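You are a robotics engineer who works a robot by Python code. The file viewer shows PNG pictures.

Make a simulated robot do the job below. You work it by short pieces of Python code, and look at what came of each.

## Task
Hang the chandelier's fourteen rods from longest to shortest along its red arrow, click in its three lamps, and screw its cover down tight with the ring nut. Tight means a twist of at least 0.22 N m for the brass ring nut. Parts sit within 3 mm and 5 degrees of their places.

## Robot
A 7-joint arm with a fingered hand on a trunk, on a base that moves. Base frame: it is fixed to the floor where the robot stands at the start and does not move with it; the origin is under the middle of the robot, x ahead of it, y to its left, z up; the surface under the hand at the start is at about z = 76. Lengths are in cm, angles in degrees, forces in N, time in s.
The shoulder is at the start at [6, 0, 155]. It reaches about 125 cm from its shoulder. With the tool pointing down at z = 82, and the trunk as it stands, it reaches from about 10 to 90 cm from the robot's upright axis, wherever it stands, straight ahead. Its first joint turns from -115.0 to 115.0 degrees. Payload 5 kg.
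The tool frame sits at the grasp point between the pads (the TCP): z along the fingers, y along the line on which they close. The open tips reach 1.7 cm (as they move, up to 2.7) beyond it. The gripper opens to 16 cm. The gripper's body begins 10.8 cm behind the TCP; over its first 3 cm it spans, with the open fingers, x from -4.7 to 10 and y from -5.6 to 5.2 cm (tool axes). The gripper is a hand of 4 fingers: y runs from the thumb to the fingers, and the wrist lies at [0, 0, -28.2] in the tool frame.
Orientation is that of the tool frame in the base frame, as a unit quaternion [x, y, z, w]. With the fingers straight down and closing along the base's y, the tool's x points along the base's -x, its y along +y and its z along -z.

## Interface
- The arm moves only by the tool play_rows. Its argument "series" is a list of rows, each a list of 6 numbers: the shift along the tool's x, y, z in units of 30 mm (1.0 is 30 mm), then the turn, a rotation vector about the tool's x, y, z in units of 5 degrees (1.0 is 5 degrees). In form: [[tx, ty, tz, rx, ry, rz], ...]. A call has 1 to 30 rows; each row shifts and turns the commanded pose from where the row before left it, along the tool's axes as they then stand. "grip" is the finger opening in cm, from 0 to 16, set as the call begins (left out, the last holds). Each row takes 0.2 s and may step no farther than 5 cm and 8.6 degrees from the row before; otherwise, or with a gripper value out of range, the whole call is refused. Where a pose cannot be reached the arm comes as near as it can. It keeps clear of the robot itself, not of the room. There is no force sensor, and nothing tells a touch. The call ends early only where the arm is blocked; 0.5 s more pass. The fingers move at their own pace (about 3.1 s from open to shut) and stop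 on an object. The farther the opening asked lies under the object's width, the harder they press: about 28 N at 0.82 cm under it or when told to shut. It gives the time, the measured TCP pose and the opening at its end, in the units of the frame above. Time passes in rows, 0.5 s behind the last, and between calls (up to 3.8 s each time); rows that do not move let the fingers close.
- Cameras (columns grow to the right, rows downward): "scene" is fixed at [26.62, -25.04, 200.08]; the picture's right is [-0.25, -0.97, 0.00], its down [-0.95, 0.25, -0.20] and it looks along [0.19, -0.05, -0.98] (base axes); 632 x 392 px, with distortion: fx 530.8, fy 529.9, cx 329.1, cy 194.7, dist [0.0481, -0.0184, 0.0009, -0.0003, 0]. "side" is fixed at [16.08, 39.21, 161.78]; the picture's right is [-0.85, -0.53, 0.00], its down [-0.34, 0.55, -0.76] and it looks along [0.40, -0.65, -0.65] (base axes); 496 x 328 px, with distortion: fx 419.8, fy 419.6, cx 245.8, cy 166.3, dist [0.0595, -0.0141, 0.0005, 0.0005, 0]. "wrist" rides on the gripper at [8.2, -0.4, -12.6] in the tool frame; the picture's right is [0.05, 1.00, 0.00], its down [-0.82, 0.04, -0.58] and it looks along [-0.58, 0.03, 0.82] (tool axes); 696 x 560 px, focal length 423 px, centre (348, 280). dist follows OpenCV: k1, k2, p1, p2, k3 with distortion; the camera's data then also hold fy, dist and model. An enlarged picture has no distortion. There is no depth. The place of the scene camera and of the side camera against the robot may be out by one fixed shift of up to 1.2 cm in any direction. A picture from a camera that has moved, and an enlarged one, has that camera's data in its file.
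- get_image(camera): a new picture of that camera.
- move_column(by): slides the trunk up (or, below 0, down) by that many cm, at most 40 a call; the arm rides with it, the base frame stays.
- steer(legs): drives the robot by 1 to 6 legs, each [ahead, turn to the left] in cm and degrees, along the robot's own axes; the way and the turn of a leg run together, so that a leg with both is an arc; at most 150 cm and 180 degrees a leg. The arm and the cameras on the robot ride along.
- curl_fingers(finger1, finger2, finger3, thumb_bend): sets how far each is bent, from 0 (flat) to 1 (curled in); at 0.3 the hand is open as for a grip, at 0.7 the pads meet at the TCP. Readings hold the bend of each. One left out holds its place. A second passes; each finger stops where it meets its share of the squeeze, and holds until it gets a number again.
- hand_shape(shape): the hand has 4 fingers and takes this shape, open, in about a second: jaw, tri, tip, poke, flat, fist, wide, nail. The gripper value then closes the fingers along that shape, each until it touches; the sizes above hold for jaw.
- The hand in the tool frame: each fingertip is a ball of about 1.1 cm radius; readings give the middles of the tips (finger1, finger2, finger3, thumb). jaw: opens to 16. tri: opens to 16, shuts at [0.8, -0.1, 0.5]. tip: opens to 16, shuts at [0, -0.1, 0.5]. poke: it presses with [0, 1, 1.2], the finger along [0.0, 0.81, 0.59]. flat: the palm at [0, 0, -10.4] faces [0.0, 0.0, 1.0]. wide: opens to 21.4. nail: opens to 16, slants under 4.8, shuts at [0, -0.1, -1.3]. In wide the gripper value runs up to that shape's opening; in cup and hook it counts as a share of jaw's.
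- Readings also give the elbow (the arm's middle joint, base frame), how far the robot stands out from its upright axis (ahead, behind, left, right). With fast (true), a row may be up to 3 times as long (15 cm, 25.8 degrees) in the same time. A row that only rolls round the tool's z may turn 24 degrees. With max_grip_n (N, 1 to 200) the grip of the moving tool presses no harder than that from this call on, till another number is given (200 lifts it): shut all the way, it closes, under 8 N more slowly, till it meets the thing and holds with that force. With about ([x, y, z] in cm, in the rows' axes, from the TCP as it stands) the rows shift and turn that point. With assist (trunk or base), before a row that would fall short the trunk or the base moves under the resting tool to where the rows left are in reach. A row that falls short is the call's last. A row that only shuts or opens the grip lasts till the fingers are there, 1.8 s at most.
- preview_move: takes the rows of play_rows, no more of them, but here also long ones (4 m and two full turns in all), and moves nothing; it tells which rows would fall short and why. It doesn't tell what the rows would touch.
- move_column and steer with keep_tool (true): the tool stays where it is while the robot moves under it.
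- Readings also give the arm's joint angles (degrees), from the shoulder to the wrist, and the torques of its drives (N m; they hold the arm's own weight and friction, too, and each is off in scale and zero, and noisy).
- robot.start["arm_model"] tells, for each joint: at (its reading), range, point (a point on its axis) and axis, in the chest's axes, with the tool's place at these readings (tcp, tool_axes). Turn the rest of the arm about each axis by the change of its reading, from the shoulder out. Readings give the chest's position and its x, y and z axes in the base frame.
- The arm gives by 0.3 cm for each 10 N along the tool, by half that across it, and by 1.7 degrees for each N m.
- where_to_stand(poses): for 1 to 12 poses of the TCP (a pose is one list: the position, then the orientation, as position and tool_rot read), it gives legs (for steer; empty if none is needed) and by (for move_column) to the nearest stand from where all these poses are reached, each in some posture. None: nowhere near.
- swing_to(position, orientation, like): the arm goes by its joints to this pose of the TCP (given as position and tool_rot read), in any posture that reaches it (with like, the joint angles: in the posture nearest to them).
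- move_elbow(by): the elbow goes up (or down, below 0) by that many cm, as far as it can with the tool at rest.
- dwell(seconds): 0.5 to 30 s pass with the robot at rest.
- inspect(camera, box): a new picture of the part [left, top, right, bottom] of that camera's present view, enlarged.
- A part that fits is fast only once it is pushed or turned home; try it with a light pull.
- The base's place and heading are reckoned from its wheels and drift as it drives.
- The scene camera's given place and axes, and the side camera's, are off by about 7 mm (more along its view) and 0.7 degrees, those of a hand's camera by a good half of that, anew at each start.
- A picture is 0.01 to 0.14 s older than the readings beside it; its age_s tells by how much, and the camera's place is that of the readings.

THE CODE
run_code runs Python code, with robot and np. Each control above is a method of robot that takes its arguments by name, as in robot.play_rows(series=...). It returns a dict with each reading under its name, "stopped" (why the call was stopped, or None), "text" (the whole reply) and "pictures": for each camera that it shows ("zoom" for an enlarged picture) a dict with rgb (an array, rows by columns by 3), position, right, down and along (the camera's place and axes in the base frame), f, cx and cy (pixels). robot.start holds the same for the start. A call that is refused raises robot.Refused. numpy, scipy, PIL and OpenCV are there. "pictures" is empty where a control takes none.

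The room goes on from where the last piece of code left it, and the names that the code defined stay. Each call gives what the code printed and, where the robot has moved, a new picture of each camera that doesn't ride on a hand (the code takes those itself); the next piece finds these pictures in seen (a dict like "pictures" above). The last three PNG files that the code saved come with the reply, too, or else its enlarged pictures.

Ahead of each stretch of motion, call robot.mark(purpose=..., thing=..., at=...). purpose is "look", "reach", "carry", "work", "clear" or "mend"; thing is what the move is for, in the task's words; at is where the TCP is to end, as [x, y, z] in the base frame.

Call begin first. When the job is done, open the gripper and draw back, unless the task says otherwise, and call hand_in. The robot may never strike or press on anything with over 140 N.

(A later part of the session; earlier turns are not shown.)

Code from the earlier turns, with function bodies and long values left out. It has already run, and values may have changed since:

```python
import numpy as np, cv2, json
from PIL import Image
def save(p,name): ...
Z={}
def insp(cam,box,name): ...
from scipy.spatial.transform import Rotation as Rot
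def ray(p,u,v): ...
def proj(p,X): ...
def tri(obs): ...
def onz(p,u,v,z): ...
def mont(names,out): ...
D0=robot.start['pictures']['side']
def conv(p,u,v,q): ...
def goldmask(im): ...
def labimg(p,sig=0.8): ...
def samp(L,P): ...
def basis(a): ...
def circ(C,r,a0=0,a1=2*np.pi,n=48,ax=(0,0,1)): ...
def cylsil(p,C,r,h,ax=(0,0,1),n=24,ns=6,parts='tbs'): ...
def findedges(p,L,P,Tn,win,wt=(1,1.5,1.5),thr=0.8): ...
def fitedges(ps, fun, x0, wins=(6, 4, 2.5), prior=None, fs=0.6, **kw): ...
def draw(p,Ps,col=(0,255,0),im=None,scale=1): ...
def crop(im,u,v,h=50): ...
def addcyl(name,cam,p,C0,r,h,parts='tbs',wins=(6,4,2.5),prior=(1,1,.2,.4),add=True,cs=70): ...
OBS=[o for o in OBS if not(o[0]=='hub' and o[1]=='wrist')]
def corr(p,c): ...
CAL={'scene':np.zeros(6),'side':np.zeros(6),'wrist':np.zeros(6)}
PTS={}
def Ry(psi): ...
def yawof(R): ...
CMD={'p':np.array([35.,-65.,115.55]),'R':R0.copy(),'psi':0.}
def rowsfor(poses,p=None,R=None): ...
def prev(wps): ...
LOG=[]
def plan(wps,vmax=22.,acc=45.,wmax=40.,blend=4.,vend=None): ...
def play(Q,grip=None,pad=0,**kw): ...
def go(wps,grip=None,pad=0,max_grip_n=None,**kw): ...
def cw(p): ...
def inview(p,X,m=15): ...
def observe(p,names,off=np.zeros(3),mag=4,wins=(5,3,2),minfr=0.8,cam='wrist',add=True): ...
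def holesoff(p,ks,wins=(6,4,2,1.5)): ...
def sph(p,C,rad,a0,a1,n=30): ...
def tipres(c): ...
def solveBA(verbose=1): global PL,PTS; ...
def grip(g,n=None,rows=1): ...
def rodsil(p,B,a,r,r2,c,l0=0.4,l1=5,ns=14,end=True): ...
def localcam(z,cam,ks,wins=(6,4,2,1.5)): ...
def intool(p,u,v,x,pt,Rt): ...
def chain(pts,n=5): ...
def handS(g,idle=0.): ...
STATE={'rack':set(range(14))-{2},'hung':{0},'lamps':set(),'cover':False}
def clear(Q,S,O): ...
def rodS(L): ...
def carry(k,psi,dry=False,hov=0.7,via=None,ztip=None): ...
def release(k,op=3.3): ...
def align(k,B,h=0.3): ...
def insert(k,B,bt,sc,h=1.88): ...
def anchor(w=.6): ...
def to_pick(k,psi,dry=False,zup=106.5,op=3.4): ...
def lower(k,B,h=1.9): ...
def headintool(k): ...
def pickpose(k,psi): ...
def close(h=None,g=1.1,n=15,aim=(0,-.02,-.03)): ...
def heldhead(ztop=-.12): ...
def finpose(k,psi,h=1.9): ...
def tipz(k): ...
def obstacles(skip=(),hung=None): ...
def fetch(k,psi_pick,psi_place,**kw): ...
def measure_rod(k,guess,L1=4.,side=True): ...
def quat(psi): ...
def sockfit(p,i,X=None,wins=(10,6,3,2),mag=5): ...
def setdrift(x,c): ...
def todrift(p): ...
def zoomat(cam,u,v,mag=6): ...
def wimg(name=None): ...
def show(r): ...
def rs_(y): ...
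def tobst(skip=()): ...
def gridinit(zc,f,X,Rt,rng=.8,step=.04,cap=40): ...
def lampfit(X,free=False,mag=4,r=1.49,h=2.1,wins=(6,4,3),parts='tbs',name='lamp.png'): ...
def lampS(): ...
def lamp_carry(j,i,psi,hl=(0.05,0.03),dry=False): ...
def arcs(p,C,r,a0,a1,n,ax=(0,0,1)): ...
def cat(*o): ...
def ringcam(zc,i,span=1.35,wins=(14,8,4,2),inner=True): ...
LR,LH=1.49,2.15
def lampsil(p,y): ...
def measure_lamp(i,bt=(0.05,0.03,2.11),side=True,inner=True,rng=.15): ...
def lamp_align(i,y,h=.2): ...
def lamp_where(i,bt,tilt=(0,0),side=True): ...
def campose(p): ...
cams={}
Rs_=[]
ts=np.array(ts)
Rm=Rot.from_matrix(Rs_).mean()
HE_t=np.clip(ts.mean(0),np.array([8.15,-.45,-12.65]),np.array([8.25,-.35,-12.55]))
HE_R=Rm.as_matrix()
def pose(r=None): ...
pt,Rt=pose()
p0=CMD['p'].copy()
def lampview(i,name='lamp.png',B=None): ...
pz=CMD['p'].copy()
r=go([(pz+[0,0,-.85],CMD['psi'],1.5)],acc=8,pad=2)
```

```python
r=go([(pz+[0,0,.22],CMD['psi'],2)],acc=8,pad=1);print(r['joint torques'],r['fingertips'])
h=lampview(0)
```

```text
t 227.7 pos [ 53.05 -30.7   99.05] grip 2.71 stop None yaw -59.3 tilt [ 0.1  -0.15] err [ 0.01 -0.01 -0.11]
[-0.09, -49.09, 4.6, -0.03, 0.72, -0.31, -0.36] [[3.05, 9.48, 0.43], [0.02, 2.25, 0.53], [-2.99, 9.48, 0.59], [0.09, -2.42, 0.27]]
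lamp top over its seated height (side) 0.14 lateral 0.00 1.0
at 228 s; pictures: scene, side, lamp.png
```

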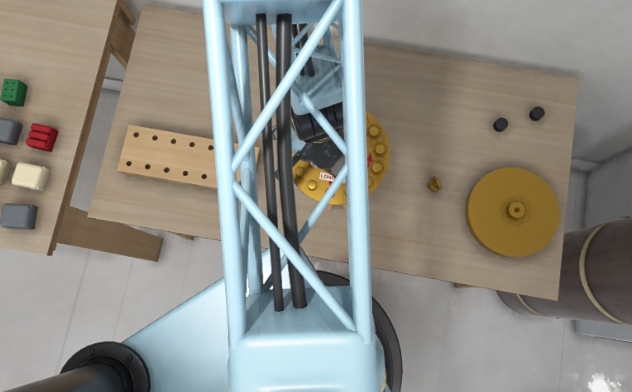

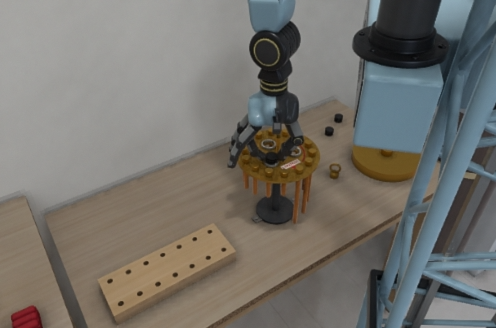

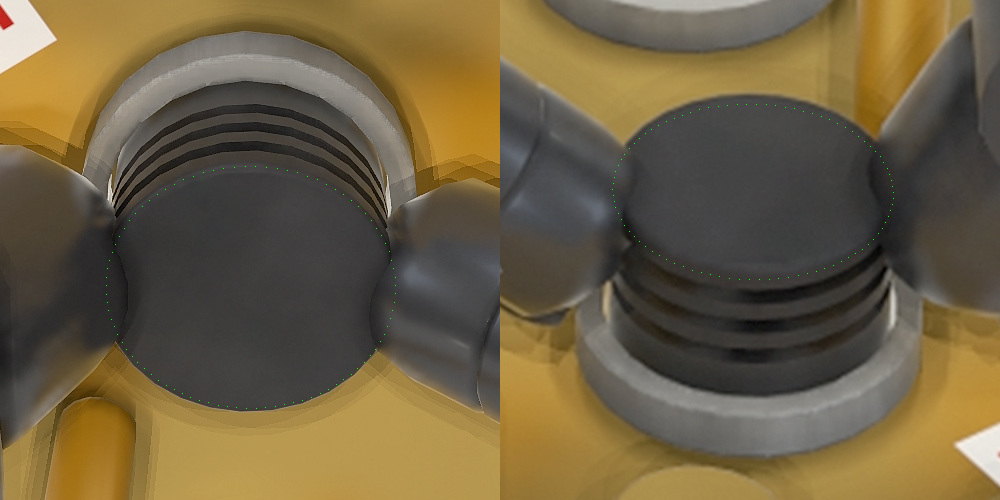

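```python
r=go([(pz+[0,0,.38],CMD['psi'],1)],acc=8,pad=1);print(r['joint torques'],r['fingertips'])
h=lampview(0)
```

```text
t 228.6 pos [ 53.1  -30.7   99.37] grip 2.64 stop None yaw -59.2 tilt [ 0.03 -0.07] err [ 0.06 -0.01  0.05]
[-0.37, -46.54, 3.57, 0.61, 0.86, 0.01, -0.33] [[3.05, 9.48, 0.43], [0.02, 2.25, 0.53], [-2.99, 9.48, 0.59], [0.09, -2.42, 0.27]]
lamp top over its seated height (side) 0.48 lateral -0.04 1.0
at 229 s; pictures: scene, side, lamp.png
```

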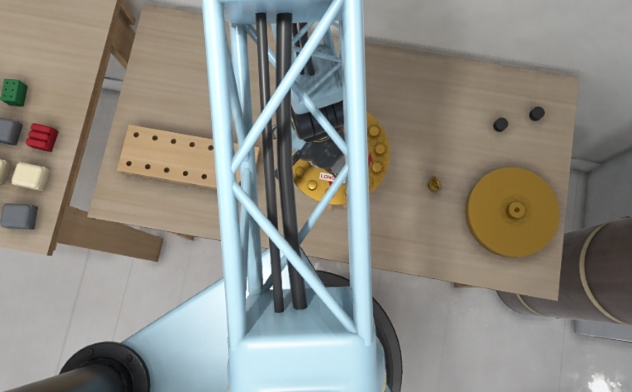

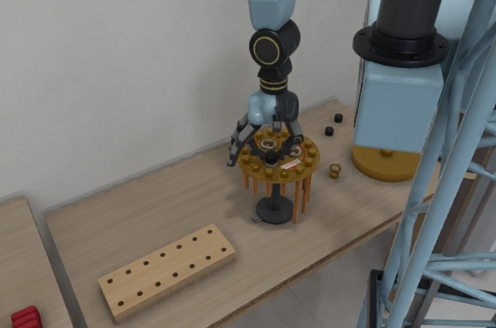

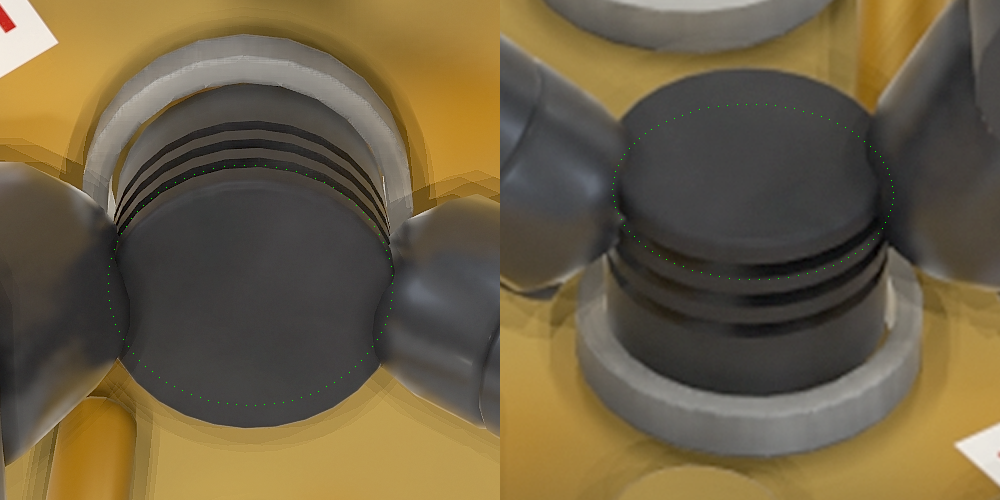

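```python
robot.mark(purpose='mend',thing='first lamp',at=[float(a) for a in pz])
r=go([(pz+[0,0,1.7],CMD['psi'],4)],acc=15)
r=go([(pz+[-.02,-.01,.7],CMD['psi'],3),(pz+[-.02,-.01,0],CMD['psi'],1.5)],acc=12,blend=.1);print(r['joint torques'])
h=lampview(0)
if h<.3:
    robot.mark(purpose='work',thing='first lamp',at=[float(a) for a in pz-[0,0,.2]])
    r=go([(pz+[-.02,-.01,-1.25],CMD['psi'],2)],acc=8,pad=2);print(r['joint torques'],r['fingertips'])
    h=lampview(0)
```

```text
t 229.4 pos [ 53.1  -30.91 100.68] grip 2.66 stop None yaw -59.3 tilt [ 0.09 -0.25] err [ 0.07 -0.21  0.04]
t 230.8 pos [ 53.05 -30.73  98.95] grip 2.66 stop None yaw -59.2 tilt [ 0.06 -0.03] err [ 0.04 -0.02  0.01]
[0.84, -45.66, 3.53, 0.58, 0.96, -0.05, -0.23]
lamp top over its seated height (side) 0.17 lateral 0.02 1.0
t 232.3 pos [ 53.11 -30.79  98.66] grip 3.01 stop None yaw -59.4 tilt [ 0.22 -0.2 ] err [ 0.1  -0.09  0.97]
[0.71, -32.86, 4.55, -0.29, 0.81, -0.29, -0.3] [[3.05, 9.48, 0.43], [0.03, 2.19, 0.43], [-2.99, 9.48, 0.59], [0.07, -2.31, 0.19]]
lamp top over its seated height (side) 0.13 lateral 0.00 1.0
at 232 s; pictures: scene, side, lamp.png
```

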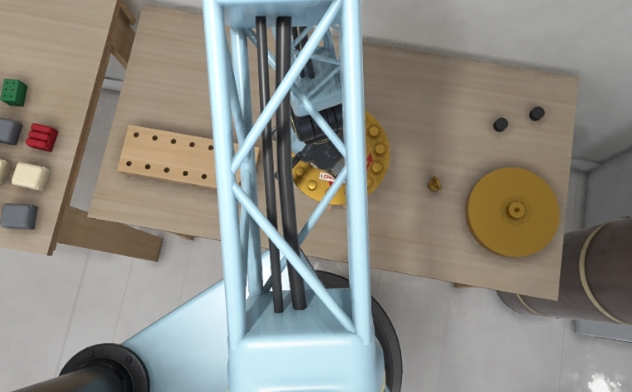

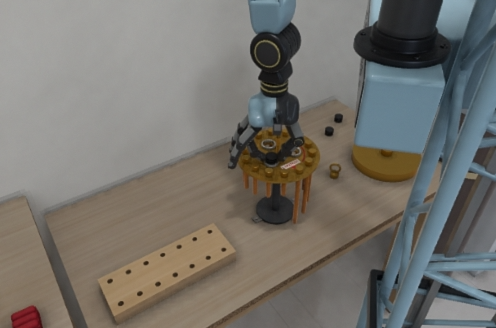

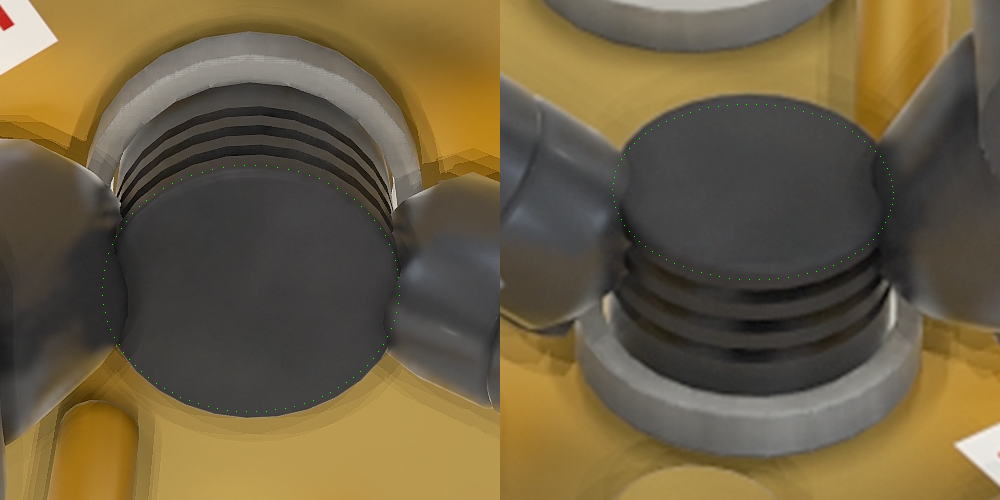

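```python
r=go([(pz+[0,0,.08],CMD['psi'],2)],acc=6,pad=1);print(r['joint torques'],r['fingertips'])
h=lampview(0)
```

```text
t 233.6 pos [ 53.1  -30.7   98.86] grip 2.91 stop None yaw -59.4 tilt [ 0.07 -0.23] err [ 0.07 -0.01 -0.15]
[0.03, -47.51, 4.23, 0.45, 0.79, -0.03, -0.37] [[3.05, 9.48, 0.43], [0.03, 2.19, 0.43], [-2.99, 9.48, 0.59], [0.05, -2.42, 0.33]]
lamp top over its seated height (side) 0.13 lateral 0.00 1.0
at 234 s; pictures: scene, side, lamp.png
```

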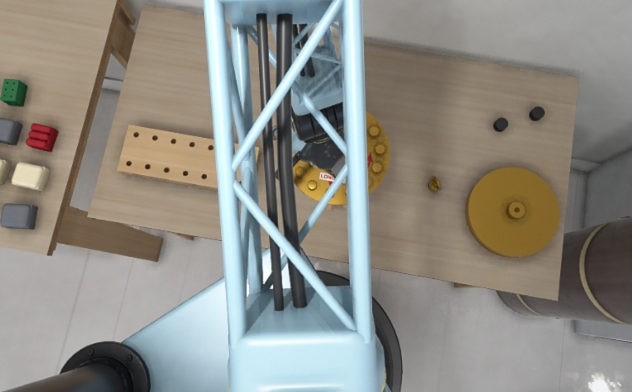

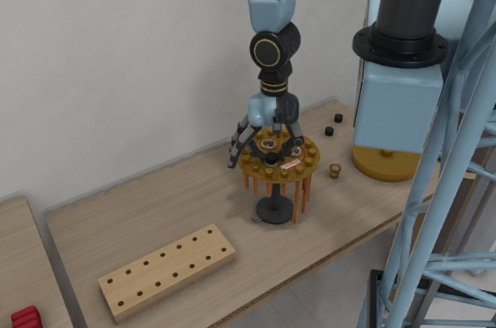

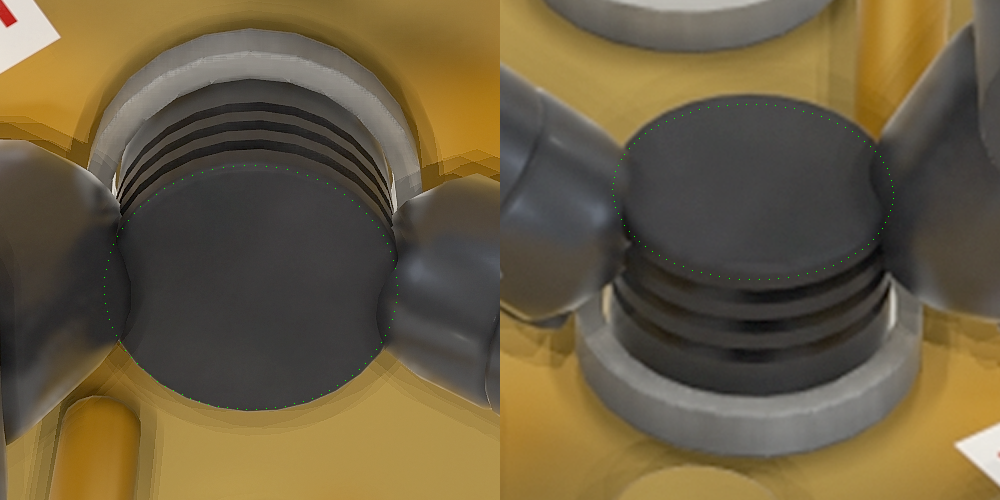

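```python
def lamp_release(i,j):
    robot.mark(purpose='clear',thing=['first','second','third'][j]+' lamp',at=[float(a) for a in CMD['p']])
    q=np.r_[CMD['p']-[0,0,.2],CMD['psi']]
    r=play([q,q,q,q,q],grip=4.2);print(r['fingertips']);STATE['lamps'].add(i);return lampview(i)
def to_lamp(j,psi,dry=False):
    L=PTS[f'lamp{j}']+LOFF;p0=CMD['p'].copy();ps0=CMD['psi'];O=tobst()
    for zc in (103,105,107,109):
        wps=[([p0[0],p0[1],zc],ps0,15),([L[0]*.6+p0[0]*.4,L[1]*.6+p0[1]*.4,zc-2],ps0+(psi-ps0)*.6),([L[0],L[1],L[2]+10],psi),([L[0],L[1],L[2]+.05],psi,10)]
        Q=plan(wps,blend=[3,10,6]);Qa=np.vstack([np.r_[p0,ps0],Q]);i0=int(np.argmax(Qa[:,2]>p0[2]+2.4));i1=len(Qa)-int(np.argmax(Qa[::-1,2]>L[2]+2.8))
        c=clear(Qa[i0:i1],handS(4.3),O)
        if c[0][1]>1.1:break
    c2=clear(Qa,handS(4.3),{k:v for k,v in O.items() if k!='plate'});c3=clear(Qa[-1:],handS(2.8,[0,.5,1]),tobst([f'lamp{j}']))
    print(zc,c,c2,c3,len(Q))
    pr=prev([(Q[len(Q)//2,:3],Q[len(Q)//2,3]),(Q[-1,:3],psi)]);print(pr['text'][:200].split('fingertips')[0])
    if dry:return Q
    assert c[0][1]>.8 and c2[0][1]>.1 and c3[0][1]>.4 and not pr['would fall short']
    robot.mark(purpose='reach',thing=['first','second','third'][j]+' lamp',at=[float(a) for a in L])
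    return play(Q,grip=4.5)
LOFF=np.array([-.1,0,-.1])
h=lamp_release(0,0)
anchor(.7);Q=to_lamp(1,-48,dry=True)
```

```text
t 235.1 pos [ 53.13 -30.78  98.87] grip 4.48 stop None yaw -59.2 tilt [ 0.05 -0.15] err [ 0.1  -0.09  0.05]
[[3.0, 12.15, -1.21], [-0.01, 3.21, 0.61], [-2.98, 12.33, -1.28], [0.04, -3.44, 0.37]]
lamp top over its seated height (side) 0.13 lateral 0.00 1.0
107 [('lamp1', 1.47), ('sock0', 1.7), ('post', 2.17)] [('sock0', -0.08), ('lamp1', 0.24), ('head10', 0.67)] [('lamp2', 4.86), ('cover', 7.2), ('nut', 13.34)] 20
every row is in reach
at 235 s; pictures: scene, side, lamp.png
```

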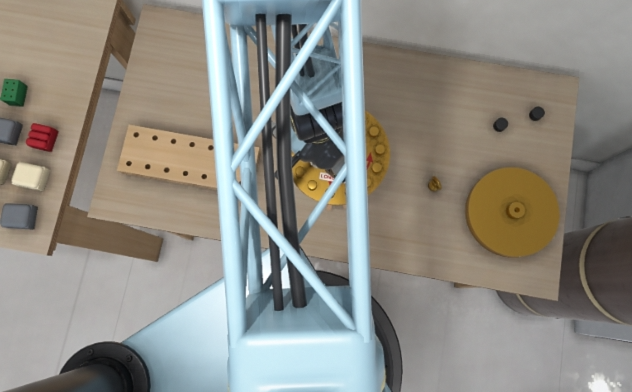

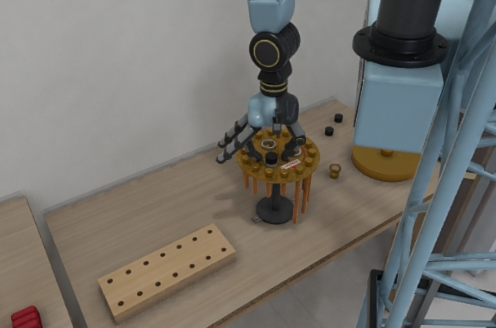

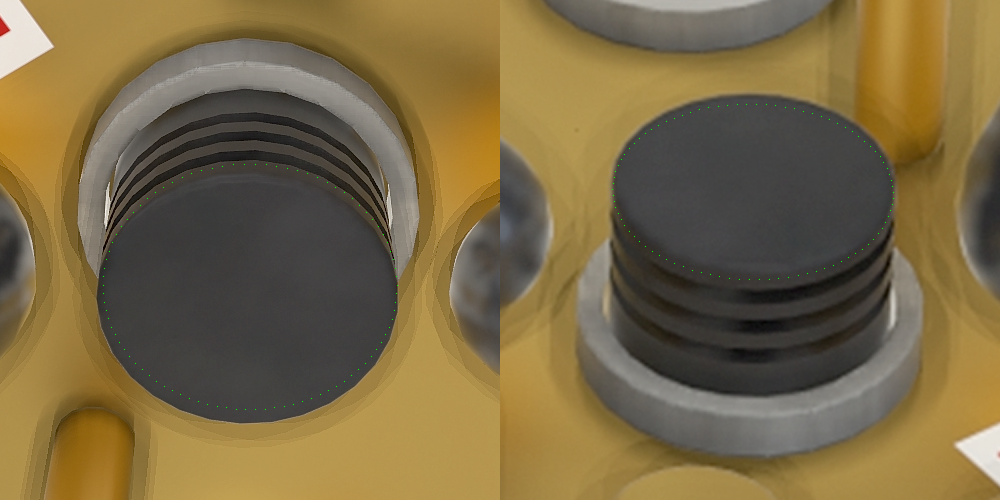

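```python
_ob2=obstacles
def obstacles(skip=(),hung=None):
    O=_ob2(skip,hung)
    for i in STATE['lamps']:
        if f'sock{i}' in O:
            a=O[f'sock{i}'];O[f'sock{i}']=(*a[:3],PL[2]+.65,a[4]);O[f'inlamp{i}']=(*a[:3],PL[2]+2.3,1.5)
    return {k:v for k,v in O.items() if k not in skip}
r=to_lamp(1,-48)
pt,Rt=pose();C,fr,zl=lampfit(PTS['lamp1']+LOFF,free=True,mag=3)
```

```text
107 [('lamp1', 1.47), ('inlamp0', 1.77), ('post', 2.17)] [('sock0', 0.13), ('lamp1', 0.24), ('inlamp0', 0.29)] [('lamp2', 4.86), ('cover', 7.2), ('nut', 13.34)] 20
every row is in reach

Traceback (most recent call last):
  File "code88", line 9, in <module>
    r=to_lamp(1,-48)
  File "code87", line 17, in to_lamp
    assert c[0][1]>.8 and c2[0][1]>.1 and c3[0][1]>.4 and not pr['would fall short']
                                                              ~~^^^^^^^^^^^^^^^^^^^^
KeyError: 'would fall short'
at 235 s; pictures: scene, side
```

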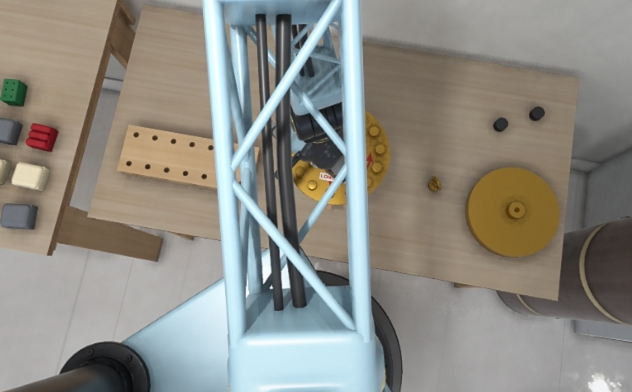

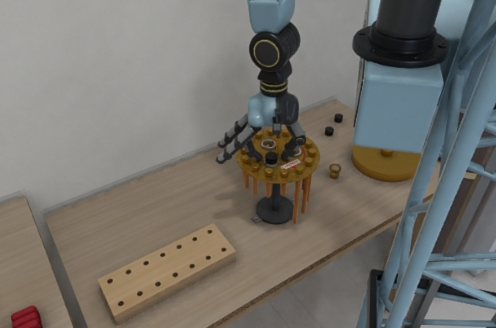

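```python
def to_lamp(j,psi,dry=False,**kw):
    L=PTS[f'lamp{j}']+LOFF;p0=CMD['p'].copy();ps0=CMD['psi'];O=tobst()
    for zc in (103,105,107,109):
        wps=[([p0[0],p0[1],zc],ps0,15),([L[0]*.6+p0[0]*.4,L[1]*.6+p0[1]*.4,zc-2],ps0+(psi-ps0)*.6),([L[0],L[1],L[2]+10],psi),([L[0],L[1],L[2]+.05],psi,10)]
        Q=plan(wps,blend=[3,10,6]);Qa=np.vstack([np.r_[p0,ps0],Q]);i0=int(np.argmax(Qa[:,2]>p0[2]+2.4));i1=len(Qa)-int(np.argmax(Qa[::-1,2]>L[2]+2.8))
        c=clear(Qa[i0:i1],handS(4.6),O)
        if c[0][1]>1.1:break
    c2=clear(Qa,handS(4.6),{k:v for k,v in O.items() if k!='plate'});c3=clear(Qa[-1:],handS(2.8,[0,.5,1]),tobst([f'lamp{j}']))
    print(zc,c,c2,c3,len(Q))
    pr=prev([(Q[len(Q)//2,:3],Q[len(Q)//2,3]),(Q[-1,:3],psi)]);print(pr['text'][:300].split('fingertips')[0])
    if dry:return Q
    assert c[0][1]>.8 and c2[0][1]>.1 and c3[0][1]>.4 and ('assist' in kw or not pr.get('would fall short'))
    robot.mark(purpose='reach',thing=['first','second','third'][j]+' lamp',at=[float(a) for a in L])
    return play(Q,grip=4.8,**kw)
r=to_lamp(1,-48)
pt,Rt=pose();C,fr,zl=lampfit(PTS['lamp1']+LOFF,free=True,mag=3)
```

```text
107 [('lamp1', 1.55), ('inlamp0', 1.84), ('post', 2.24)] [('sock0', 0.26), ('lamp1', 0.39), ('inlamp0', 0.44)] [('lamp2', 4.86), ('cover', 7.2), ('nut', 13.34)] 20
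every row is in reach

t 239.6 pos [ 55.23 -76.39  78.47] grip 4.68 stop None yaw -48.1 tilt [-0.04 -0.24] err [ 0.04 -0.13 -0.1 ]
lamp [ 55.2  -76.52  78.4    2.12] 0.22 0.94 in tool [-0.07 -0.1   0.07]
at 240 s; pictures: scene, side, lamp.png
```

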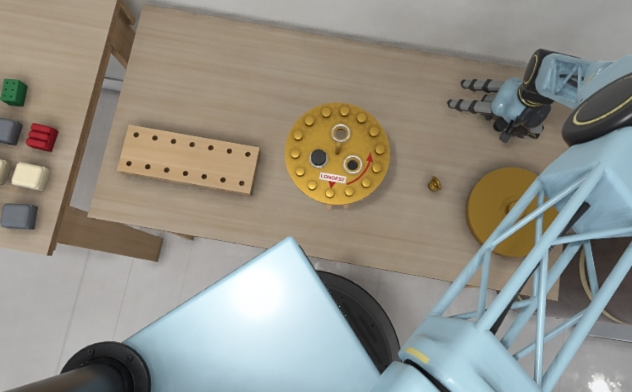

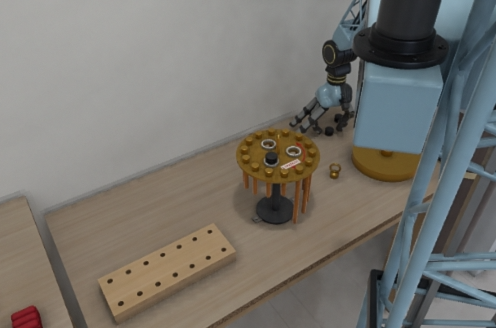

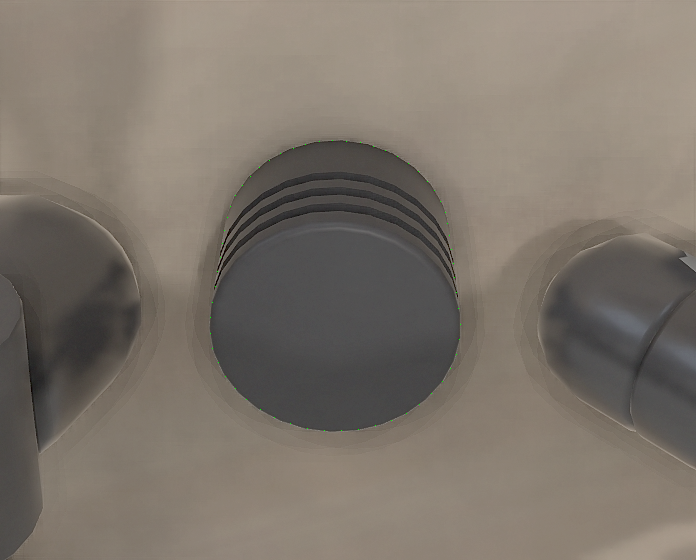

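```python
q=np.r_[CMD['p'],CMD['psi']]
r=play([q]*4,grip=2.0,max_grip_n=28);print(r['fingertips'])
anchor(.7);r=lamp_carry(1,2,-45,hl=(0,0.02));print(r['fingertips'],r['joint torques'])
y,bt=measure_lamp(2,(-.03,.02,2.16),rng=.1)
```

```text
t 241.7 pos [ 55.22 -76.4   78.46] grip 2.66 stop None yaw -48.1 tilt [ 0.01 -0.31] err [ 0.03 -0.14 -0.11]
[[3.04, 10.28, 0.09], [-0.08, 2.11, 0.57], [-3.0, 10.45, 0.06], [-0.04, -2.52, 0.3]]
102.5 16 [('head5', 2.07), ('head6', 2.07), ('post', 2.15)] 18 [('sock2', 0.92), ('head10', 1.46), ('plate', 1.55)]
t 246.0 pos [ 56.96 -36.31 100.21] grip 2.59 stop None yaw -45.2 tilt [-0.14 -0.07] err [-0.14  0.06  0.05]
[[3.01, 9.46, 0.28], [-0.08, 2.11, 0.57], [-3.02, 9.9, 0.29], [-0.04, -2.52, 0.3]] [0.32, -48.55, 5.48, -1.22, 0.71, 0.02, -0.29]
 ring [-0.04 -0.01] 0.25 1.0
 ring [-0.01 -0.  ] 0.24 1.0
 wrist only [-0.13 -0.03  0.56] [ 4.3  -3.22] 0.61 0.58
 both [-0.15 -0.01  0.71] [2.38 0.35] 0.21 0.99
 bottom in tool [-0.02 -0.08  2.01]
at 246 s; pictures: scene, side, lamp.png
```

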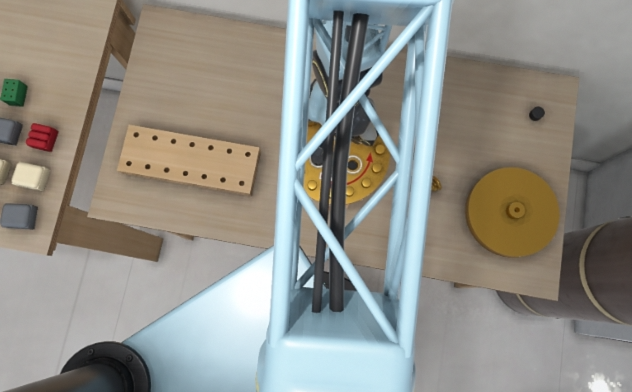

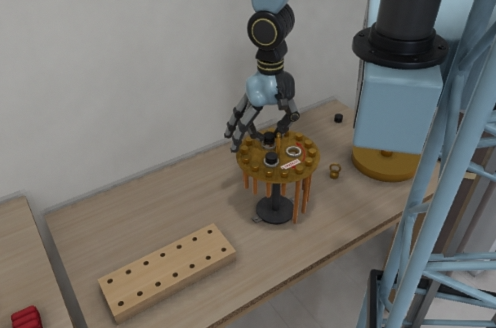

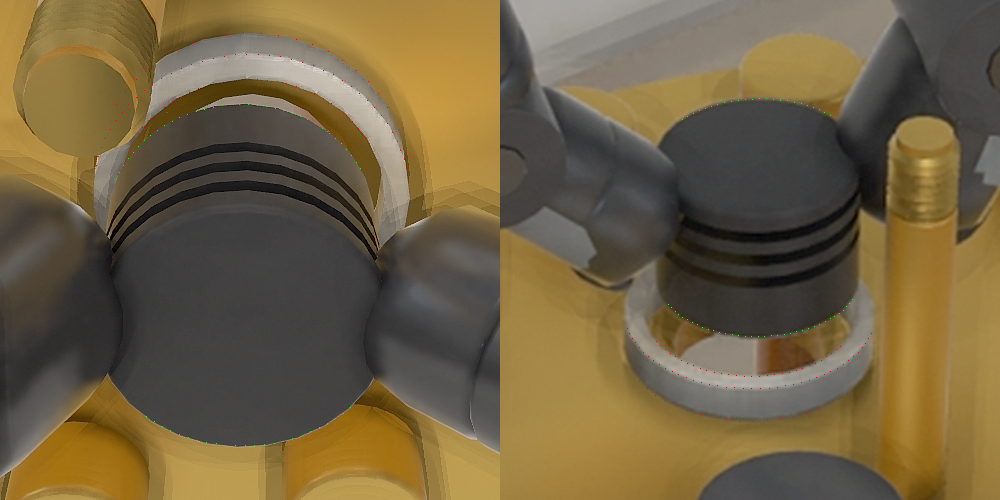

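```python
lamp_align(2,y,.18);y,bt=measure_lamp(2,bt,inner=False,rng=0)
```

```text
t 246.9 pos [ 57.13 -36.33  99.87] grip 2.59 stop None yaw -45.2 tilt [-0.21 -0.21] err [-0.1   0.03  0.23]
 ring [-0.07 -0.13] 0.31 0.89
 ring [0.   0.02] 0.21 1.0
 wrist only [0.04 0.1  0.36] [ 2.92 -1.13] 0.14 0.94
 both [0.07 0.06 0.27] [2.59 0.32] 0.24 0.82
 bottom in tool [-0.06 -0.08  2.11]
at 247 s; pictures: scene, side, lamp.png
```

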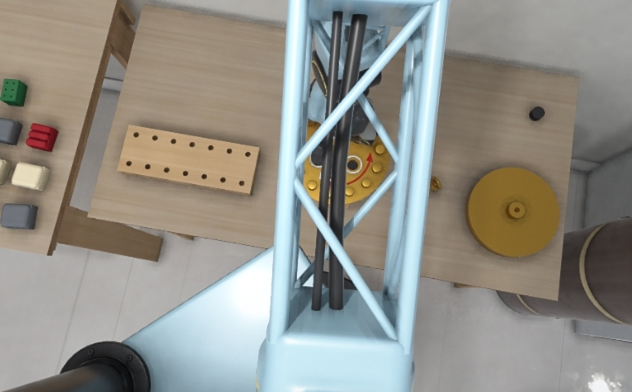

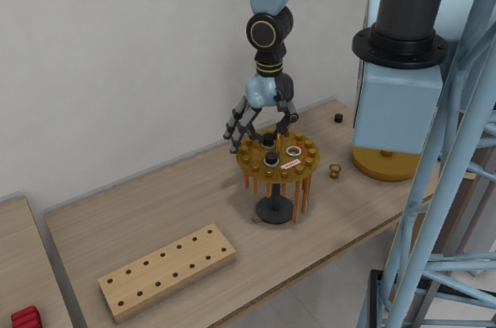

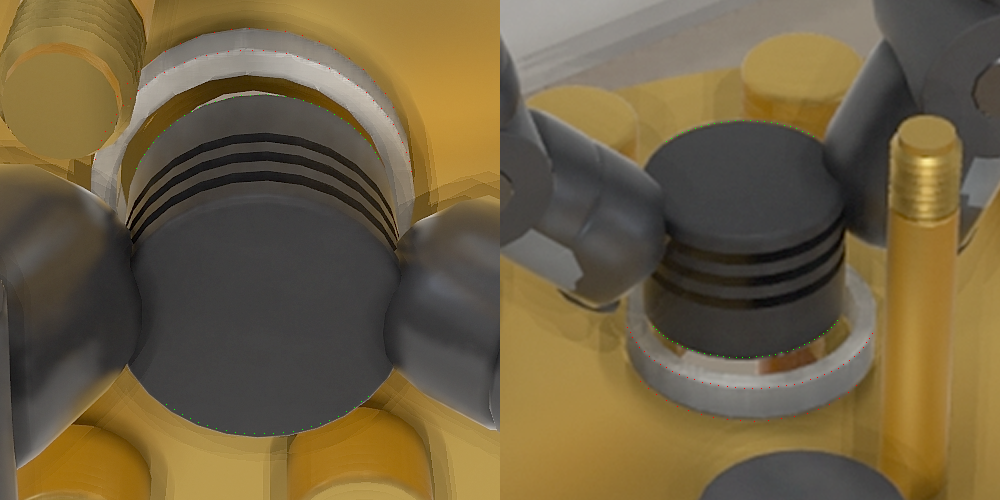

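```python
def lamp_seat(i,j,y,g=.75):
    d=PTS[f'sock{i}']-y[:3];p0=CMD['p'].copy();dxy=np.r_[g*d[:2],0]
    r=go([(p0+dxy+[0,0,-.04],CMD['psi'],1),(p0+dxy+[0,0,d[2]-.56],CMD['psi'],1.5)],acc=8,blend=.02,pad=1);print(r['joint torques'])
    return lampview(i)
def lamp_press(i,j,dz=1.05):
    pz=CMD['p'].copy();robot.mark(purpose='work',thing=['first','second','third'][j]+' lamp',at=[float(a) for a in pz-[0,0,.2]])
    r=go([(pz+[0,0,-dz],CMD['psi'],2)],acc=8,pad=2);print(r['joint torques'],r['fingertips']);return pz,lampview(i)
h=lamp_seat(2,1,y)
if h<.3: pz,h=lamp_press(2,1)
```

```text
t 248.2 pos [ 57.07 -36.23  99.08] grip 2.6 stop None yaw -45.1 tilt [-0.18 -0.11] err [-0.11  0.17  0.28]
[1.61, -47.07, 3.92, -4.2, 0.68, -0.65, -0.31]
lamp top over its seated height (side) 0.15 lateral 0.01 1.0
t 249.5 pos [ 57.12 -36.4   98.8 ] grip 2.94 stop None yaw -45.2 tilt [ 0.03 -0.29] err [-0.06 -0.    1.05]
[0.19, -34.93, 4.81, -1.24, 0.85, -0.82, -0.33] [[3.01, 9.46, 0.28], [0.01, 2.08, 0.37], [-2.98, 9.37, 0.55], [-0.04, -2.52, 0.3]]
lamp top over its seated height (side) 0.14 lateral 0.01 1.0
at 250 s; pictures: scene, side, lamp.png
```

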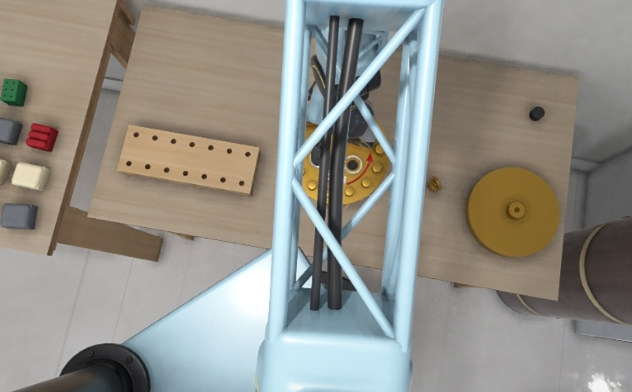

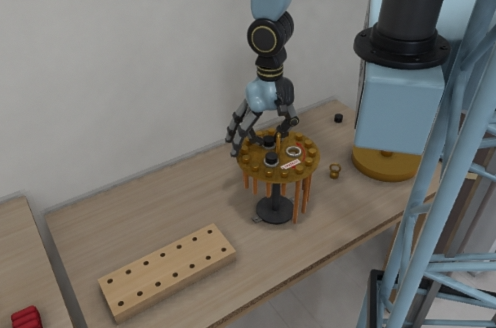

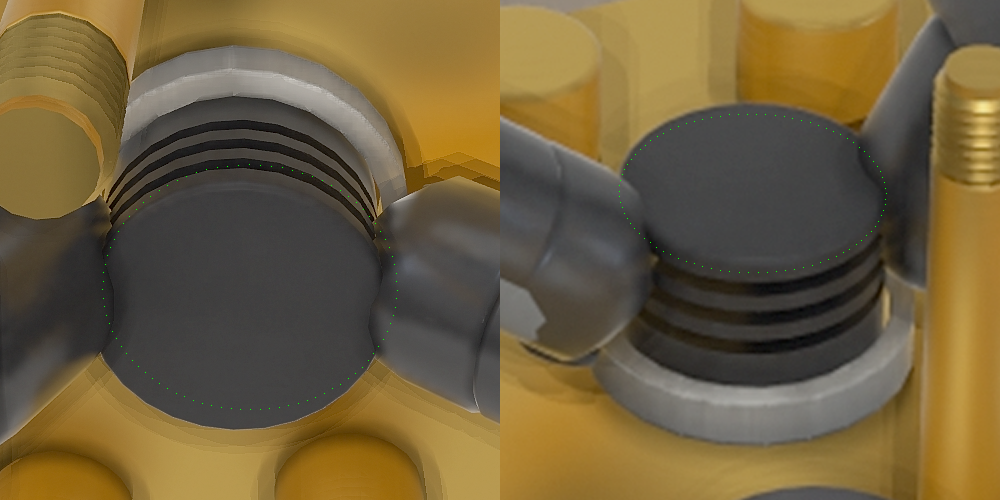

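```python
r=go([(pz+[0,0,.16],CMD['psi'],2)],acc=6,pad=1);print(r['joint torques'],r['fingertips'])
h=lampview(2)
```

```text
t 250.8 pos [ 57.06 -36.22  98.88] grip 2.88 stop None yaw -45.2 tilt [-0.09 -0.12] err [-0.12  0.18 -0.08]
[0.26, -50.3, 5.04, -2.4, 0.83, -0.34, -0.27] [[3.01, 9.46, 0.28], [0.01, 2.08, 0.37], [-2.98, 9.37, 0.55], [-0.04, -2.52, 0.3]]
lamp top over its seated height (side) 0.15 lateral 0.01 1.0
at 251 s; pictures: scene, side, lamp.png
```

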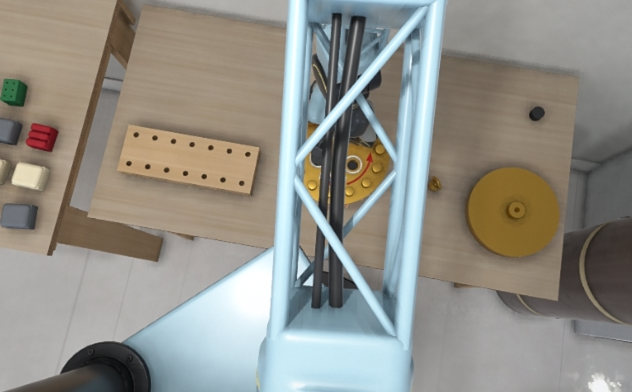

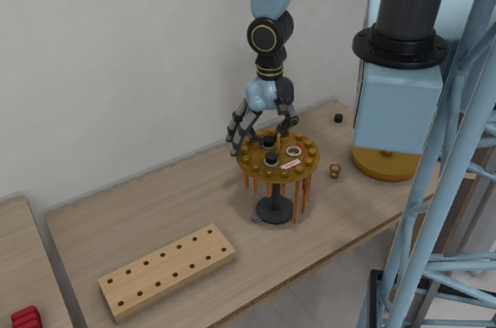

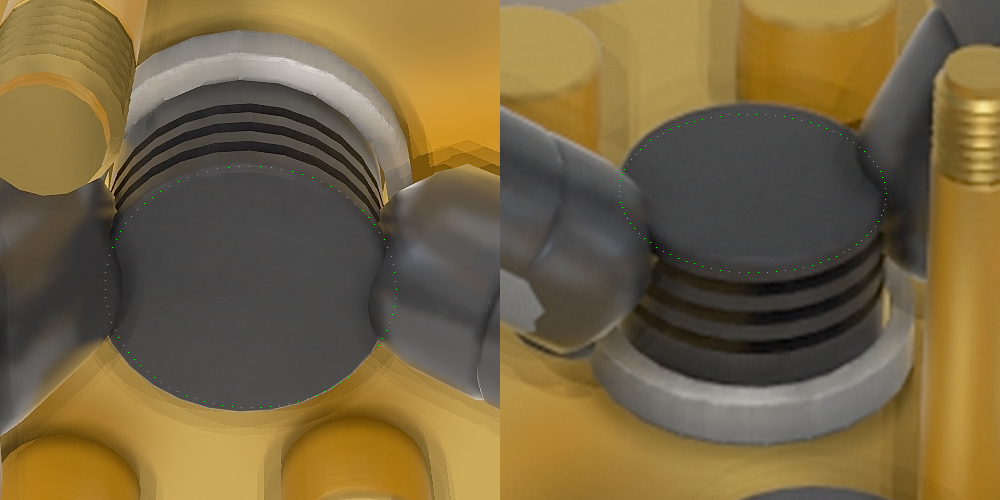

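```python
h=lamp_release(2,1);LOFF=np.array([-.05,-.2,-.2])
anchor(.6);Q=to_lamp(2,0,dry=True)
s_=PTS['sock1'];print(prev([(s_+[0,0,8],48),(s_+[0,0,1.5],48)])['text'][:150])
```

```text
t 252.3 pos [ 57.02 -36.28  98.72] grip 4.33 stop None yaw -45.3 tilt [-0.27 -0.21] err [-0.16  0.11 -0.04]
[[3.0, 12.14, -1.21], [-0.01, 3.19, 0.57], [-2.95, 12.17, -1.26], [-0.01, -3.38, 0.42]]
lamp top over its seated height (side) 0.15 lateral 0.01 1.0
103 [('lamp2', 1.4), ('inlamp2', 1.5), ('head6', 2.47)] [('sock2', 0.23), ('lamp2', 0.27), ('inlamp2', 0.45)] [('cover', 6.82), ('hub', 15.41), ('nut', 15.57)] 19
every row is in reach

every row is in reach
fingertips at the last pose, as now bent (base frame): [[38.8, -32.1, 100.2], [47.3, -36.0, 98.4], [42.8, -27.6, 100.3], [52.1,
at 252 s; pictures: scene, side, lamp.png
```

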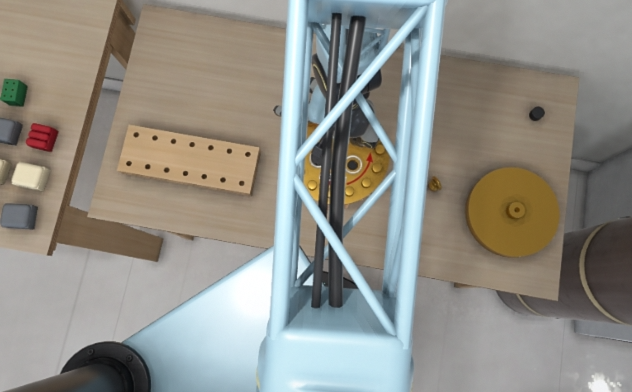

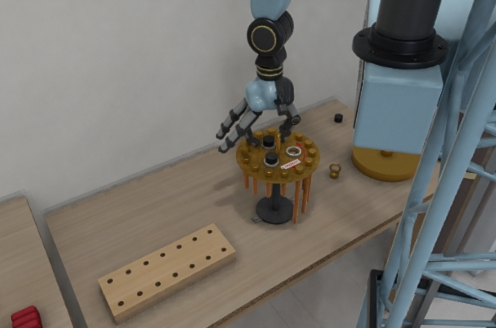

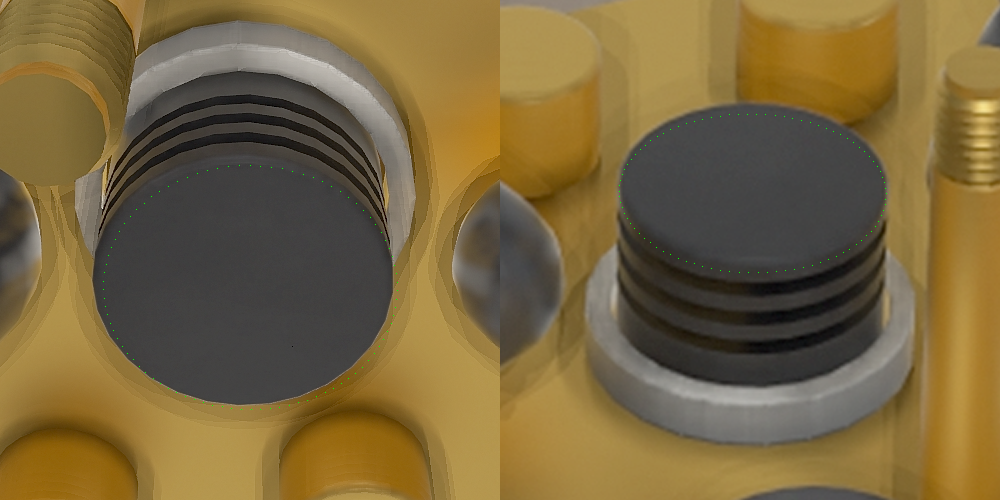

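```python
r=to_lamp(2,0);print(r['joint angles'])
pt,Rt=pose();C,fr,zl=lampfit(PTS['lamp2']+LOFF,free=True,mag=3)
```

```text
103 [('lamp2', 1.4), ('inlamp2', 1.5), ('head6', 2.47)] [('sock2', 0.23), ('lamp2', 0.27), ('inlamp2', 0.45)] [('cover', 6.82), ('hub', 15.41), ('nut', 15.57)] 19
every row is in reach

t 256.7 pos [ 55.48 -85.69  78.79] grip 4.75 stop None yaw -0.3 tilt [0.1  0.14] err [-0.2  -0.    0.32]
[-7.4, 107.2, 32.8, 33.6, -45.6, 46.2, -129.7]
lamp [ 55.41 -85.65  78.49   2.17] 0.28 0.94 in tool [0.06 0.04 0.29]
at 257 s; pictures: scene, side, lamp.png
```

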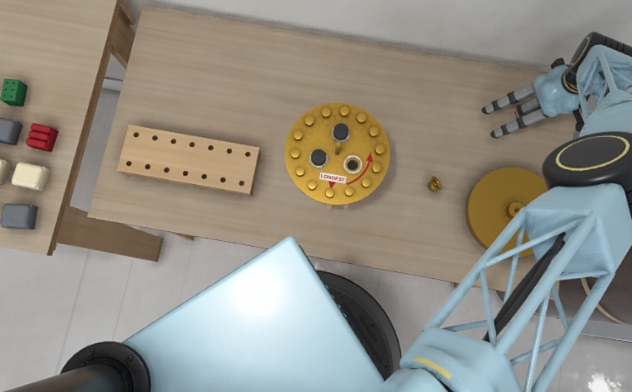

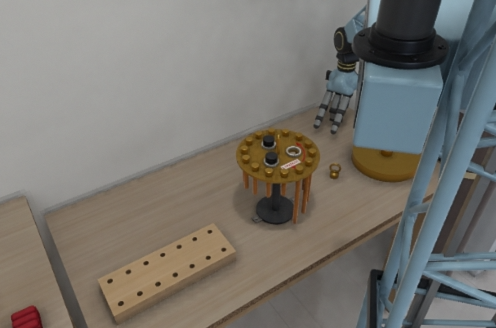

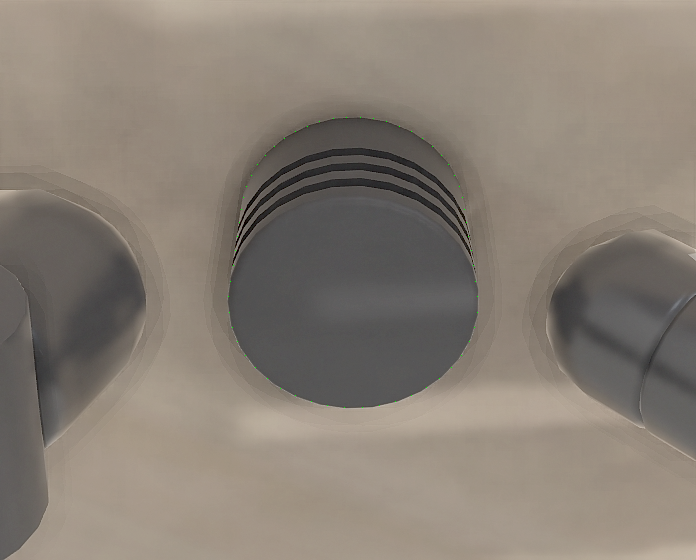

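```python
q=np.r_[CMD['p']+CMD['R']@np.array([.05,0,.22]),CMD['psi']]
r=play([q]*7,grip=2.0,max_grip_n=28);print(r['fingertips'])
C,fr,zl=lampfit(pose()[0]+pose()[1]@np.array([0,0,.05]),free=True,mag=3,parts='tb')
assert 2.4<r['grip_width']<3.1
r=lamp_carry(2,1,49,hl=(0,-.02));print(r['fingertips'],r['joint torques'])
y,bt=measure_lamp(1,(-.0,.0,2.12),rng=.1)
```

```text
t 258.5 pos [ 55.61 -85.77  78.45] grip 2.74 stop None yaw -0.3 tilt [ 0.05 -0.06] err [-0.02 -0.08  0.2 ]
[[2.95, 10.62, -0.06], [0.03, 2.24, 0.57], [-3.03, 10.38, -0.02], [-0.02, -2.4, 0.3]]
lamp [ 55.99 -85.77  78.43   2.07] 0.52 0.72 in tool [-0.38 -0.    0.02]
102.5 16 [('head4', 2.07), ('head3', 2.12), ('post', 2.18)] 20 [('sock1', 0.92), ('head0', 1.21), ('head13', 1.45)]
t 263.0 pos [ 50.02 -36.9  100.27] grip 2.71 stop None yaw 48.8 tilt [-0.08 -0.15] err [-0.18  0.1   0.11]
[[3.01, 9.48, 0.37], [0.03, 2.24, 0.57], [-2.95, 9.35, 0.4], [-0.02, -2.4, 0.3]] [0.85, -46.27, 10.5, 1.76, 0.89, -0.1, -0.22]
 ring [-0.22 -0.02] 0.25 0.97
 ring [-0.03  0.02] 0.32 0.9
 wrist only [-0.01  0.16  0.66] [3.36 0.68] 0.29 0.79
 both [-0.03  0.01  0.74] [2.85 5.57] 0.55 0.75
 bottom in tool [ 0.11 -0.05  2.04]
at 263 s; pictures: scene, side, lamp.png
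```

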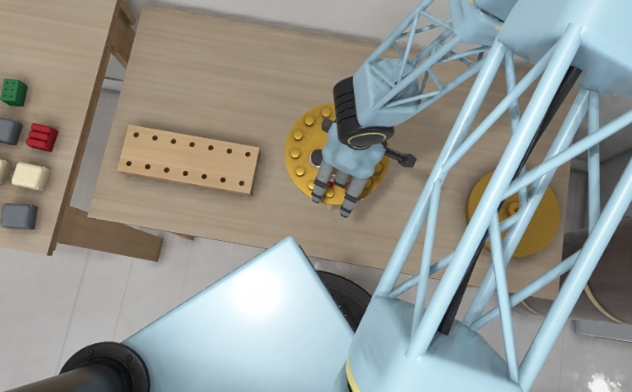

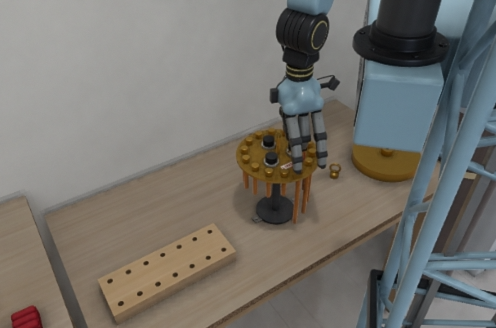

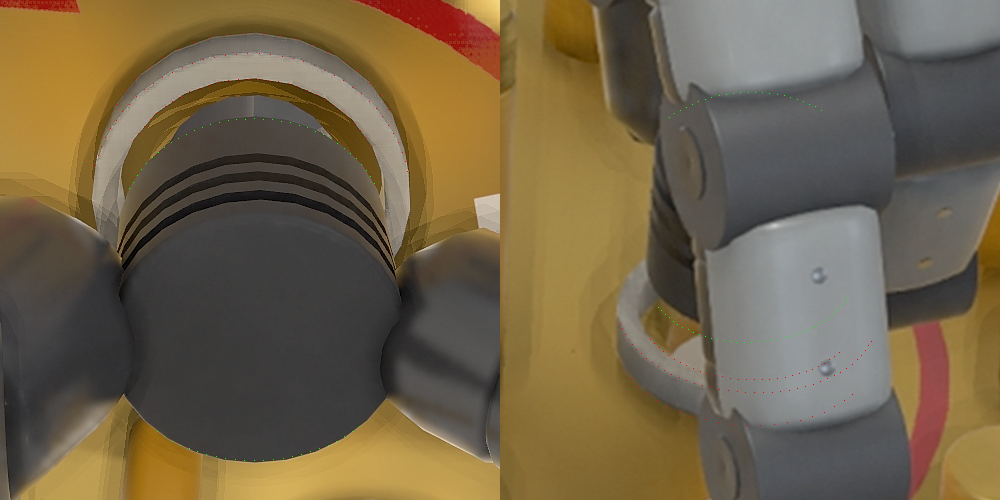

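```python
def measure_lamp3(i,bt):
    pt,Rt=pose();s_=PTS[f'sock{i}'];B0=pt+Rt@np.array(bt);W=cw(wimg())
    zw,ow,Pw=ringcam(cw(zoomat('wrist',*proj(W,s_+[0,0,.8]),3.5)),i,inner=False);B0=B0-[ow[0],ow[1],0]
    zs=corr(zoomat('side',*proj(corr(D0,CAL['side']),s_+[0,0,1]),9),CAL['side'])
    fr_=lambda x,p:cat(arcs(p,s_+x[0]*p['right'],1.845,-2.0,-.6,24),arcs(p,s_+x[0]*p['right']-[0,0,.6],1.845,-1.5,-.6,14))
    P=proj(zs,fr_([0],zs)[0]);sg=1 if P[:,0].mean()<proj(zs,s_)[0] else -1
    fr_=lambda x,p:cat(arcs(p,s_+x[0]*p['right'],1.845,*sorted((-2.0*sg,-.6*sg)),24),arcs(p,s_+x[0]*p['right']-[0,0,.6],1.845,*sorted((-1.5*sg,-.6*sg)),14))
    x,m,fr=fitedges(zs,fr_,[0],wins=(4,2));print(' side ring',x,round(fr,2));Pr=fr_(x,zs)[0];zs=dict(zs);sh=x[0]*zs['right']
    zs['position']=zs['position']-sh;Pr=Pr-sh
    def f(y,p):
        if p is zw: return lampsil(p,y)
        a=np.array([y[3],y[4],1.]);a/=np.linalg.norm(a);B=np.array(y[:3])
        S,Tn=cylsil(p,B+a*.9,LR,.8,ax=a,ns=10,parts='s');k=slice(0,10) if sg==1 else slice(10,20)
        return cat((S[k],Tn[k]),arcs(p,B,LR,*sorted((-1.5*sg,-.6*sg)),16,a))
    y,m,fr=fitedges([zw,zs],f,[*B0,.03,0],wins=(10,6,3,2),prior=[1,1,.2,.03,.03],thr=.3);print(' both',y[:3]-s_,np.degrees(y[3:]),round(m,2),round(fr,2))
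    ims=[]
    for k,p in enumerate([zw,zs]):
        sc=1 if k==0 else 2
        im=cv2.resize(np.clip((np.array(p['rgb'])/255.)**.7*255,0,255).astype(np.uint8),None,fx=sc,fy=sc,interpolation=cv2.INTER_CUBIC)
        im=draw(p,f(y,p)[0],(0,255,0),im,sc);im=draw(p,[Pw,Pr][k],(255,0,0),im,sc);ims.append(crop(im,*(proj(p,s_+[0,0,1.1])*sc),250))
    Image.fromarray(np.hstack(ims)).save('lamp.png')
    bt=Rt.T@(y[:3]+[ow[0],ow[1],0]-pt);print(' bottom in tool',bt);return y,bt
y,bt=measure_lamp3(1,(0,0,2.1))
```

```text
ring [-0.21 -0.02] 0.27 0.95
 side ring [0.] 1.0
 both [-0.03  0.    0.85] [-0.19  2.64] 0.2 0.97
 bottom in tool [ 0.12 -0.05  1.93]
at 263 s; pictures: lamp.png
```

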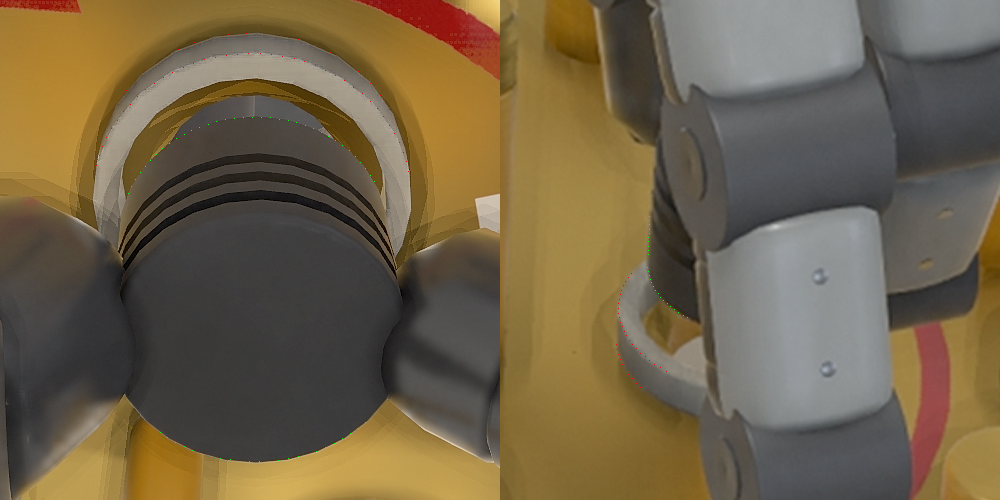

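```python
p0=CMD['p'].copy()
r=go([(p0+[.02,0,-.6],CMD['psi'],2.5),(p0+[.02,0,-1.34],CMD['psi'],1.5)],acc=10,blend=.05,pad=1);print(r['joint torques'])
h=lampview(1)
```

```text
t 264.2 pos [ 50.14 -36.94  98.96] grip 2.72 stop None yaw 48.9 tilt [ 0.03 -0.05] err [-0.09  0.06  0.14]
[0.03, -44.73, 9.36, 0.84, 0.88, 0.09, -0.31]
lamp top over its seated height (side) 0.00 lateral 0.00 0.69
at 264 s; pictures: scene, side, lamp.png
```

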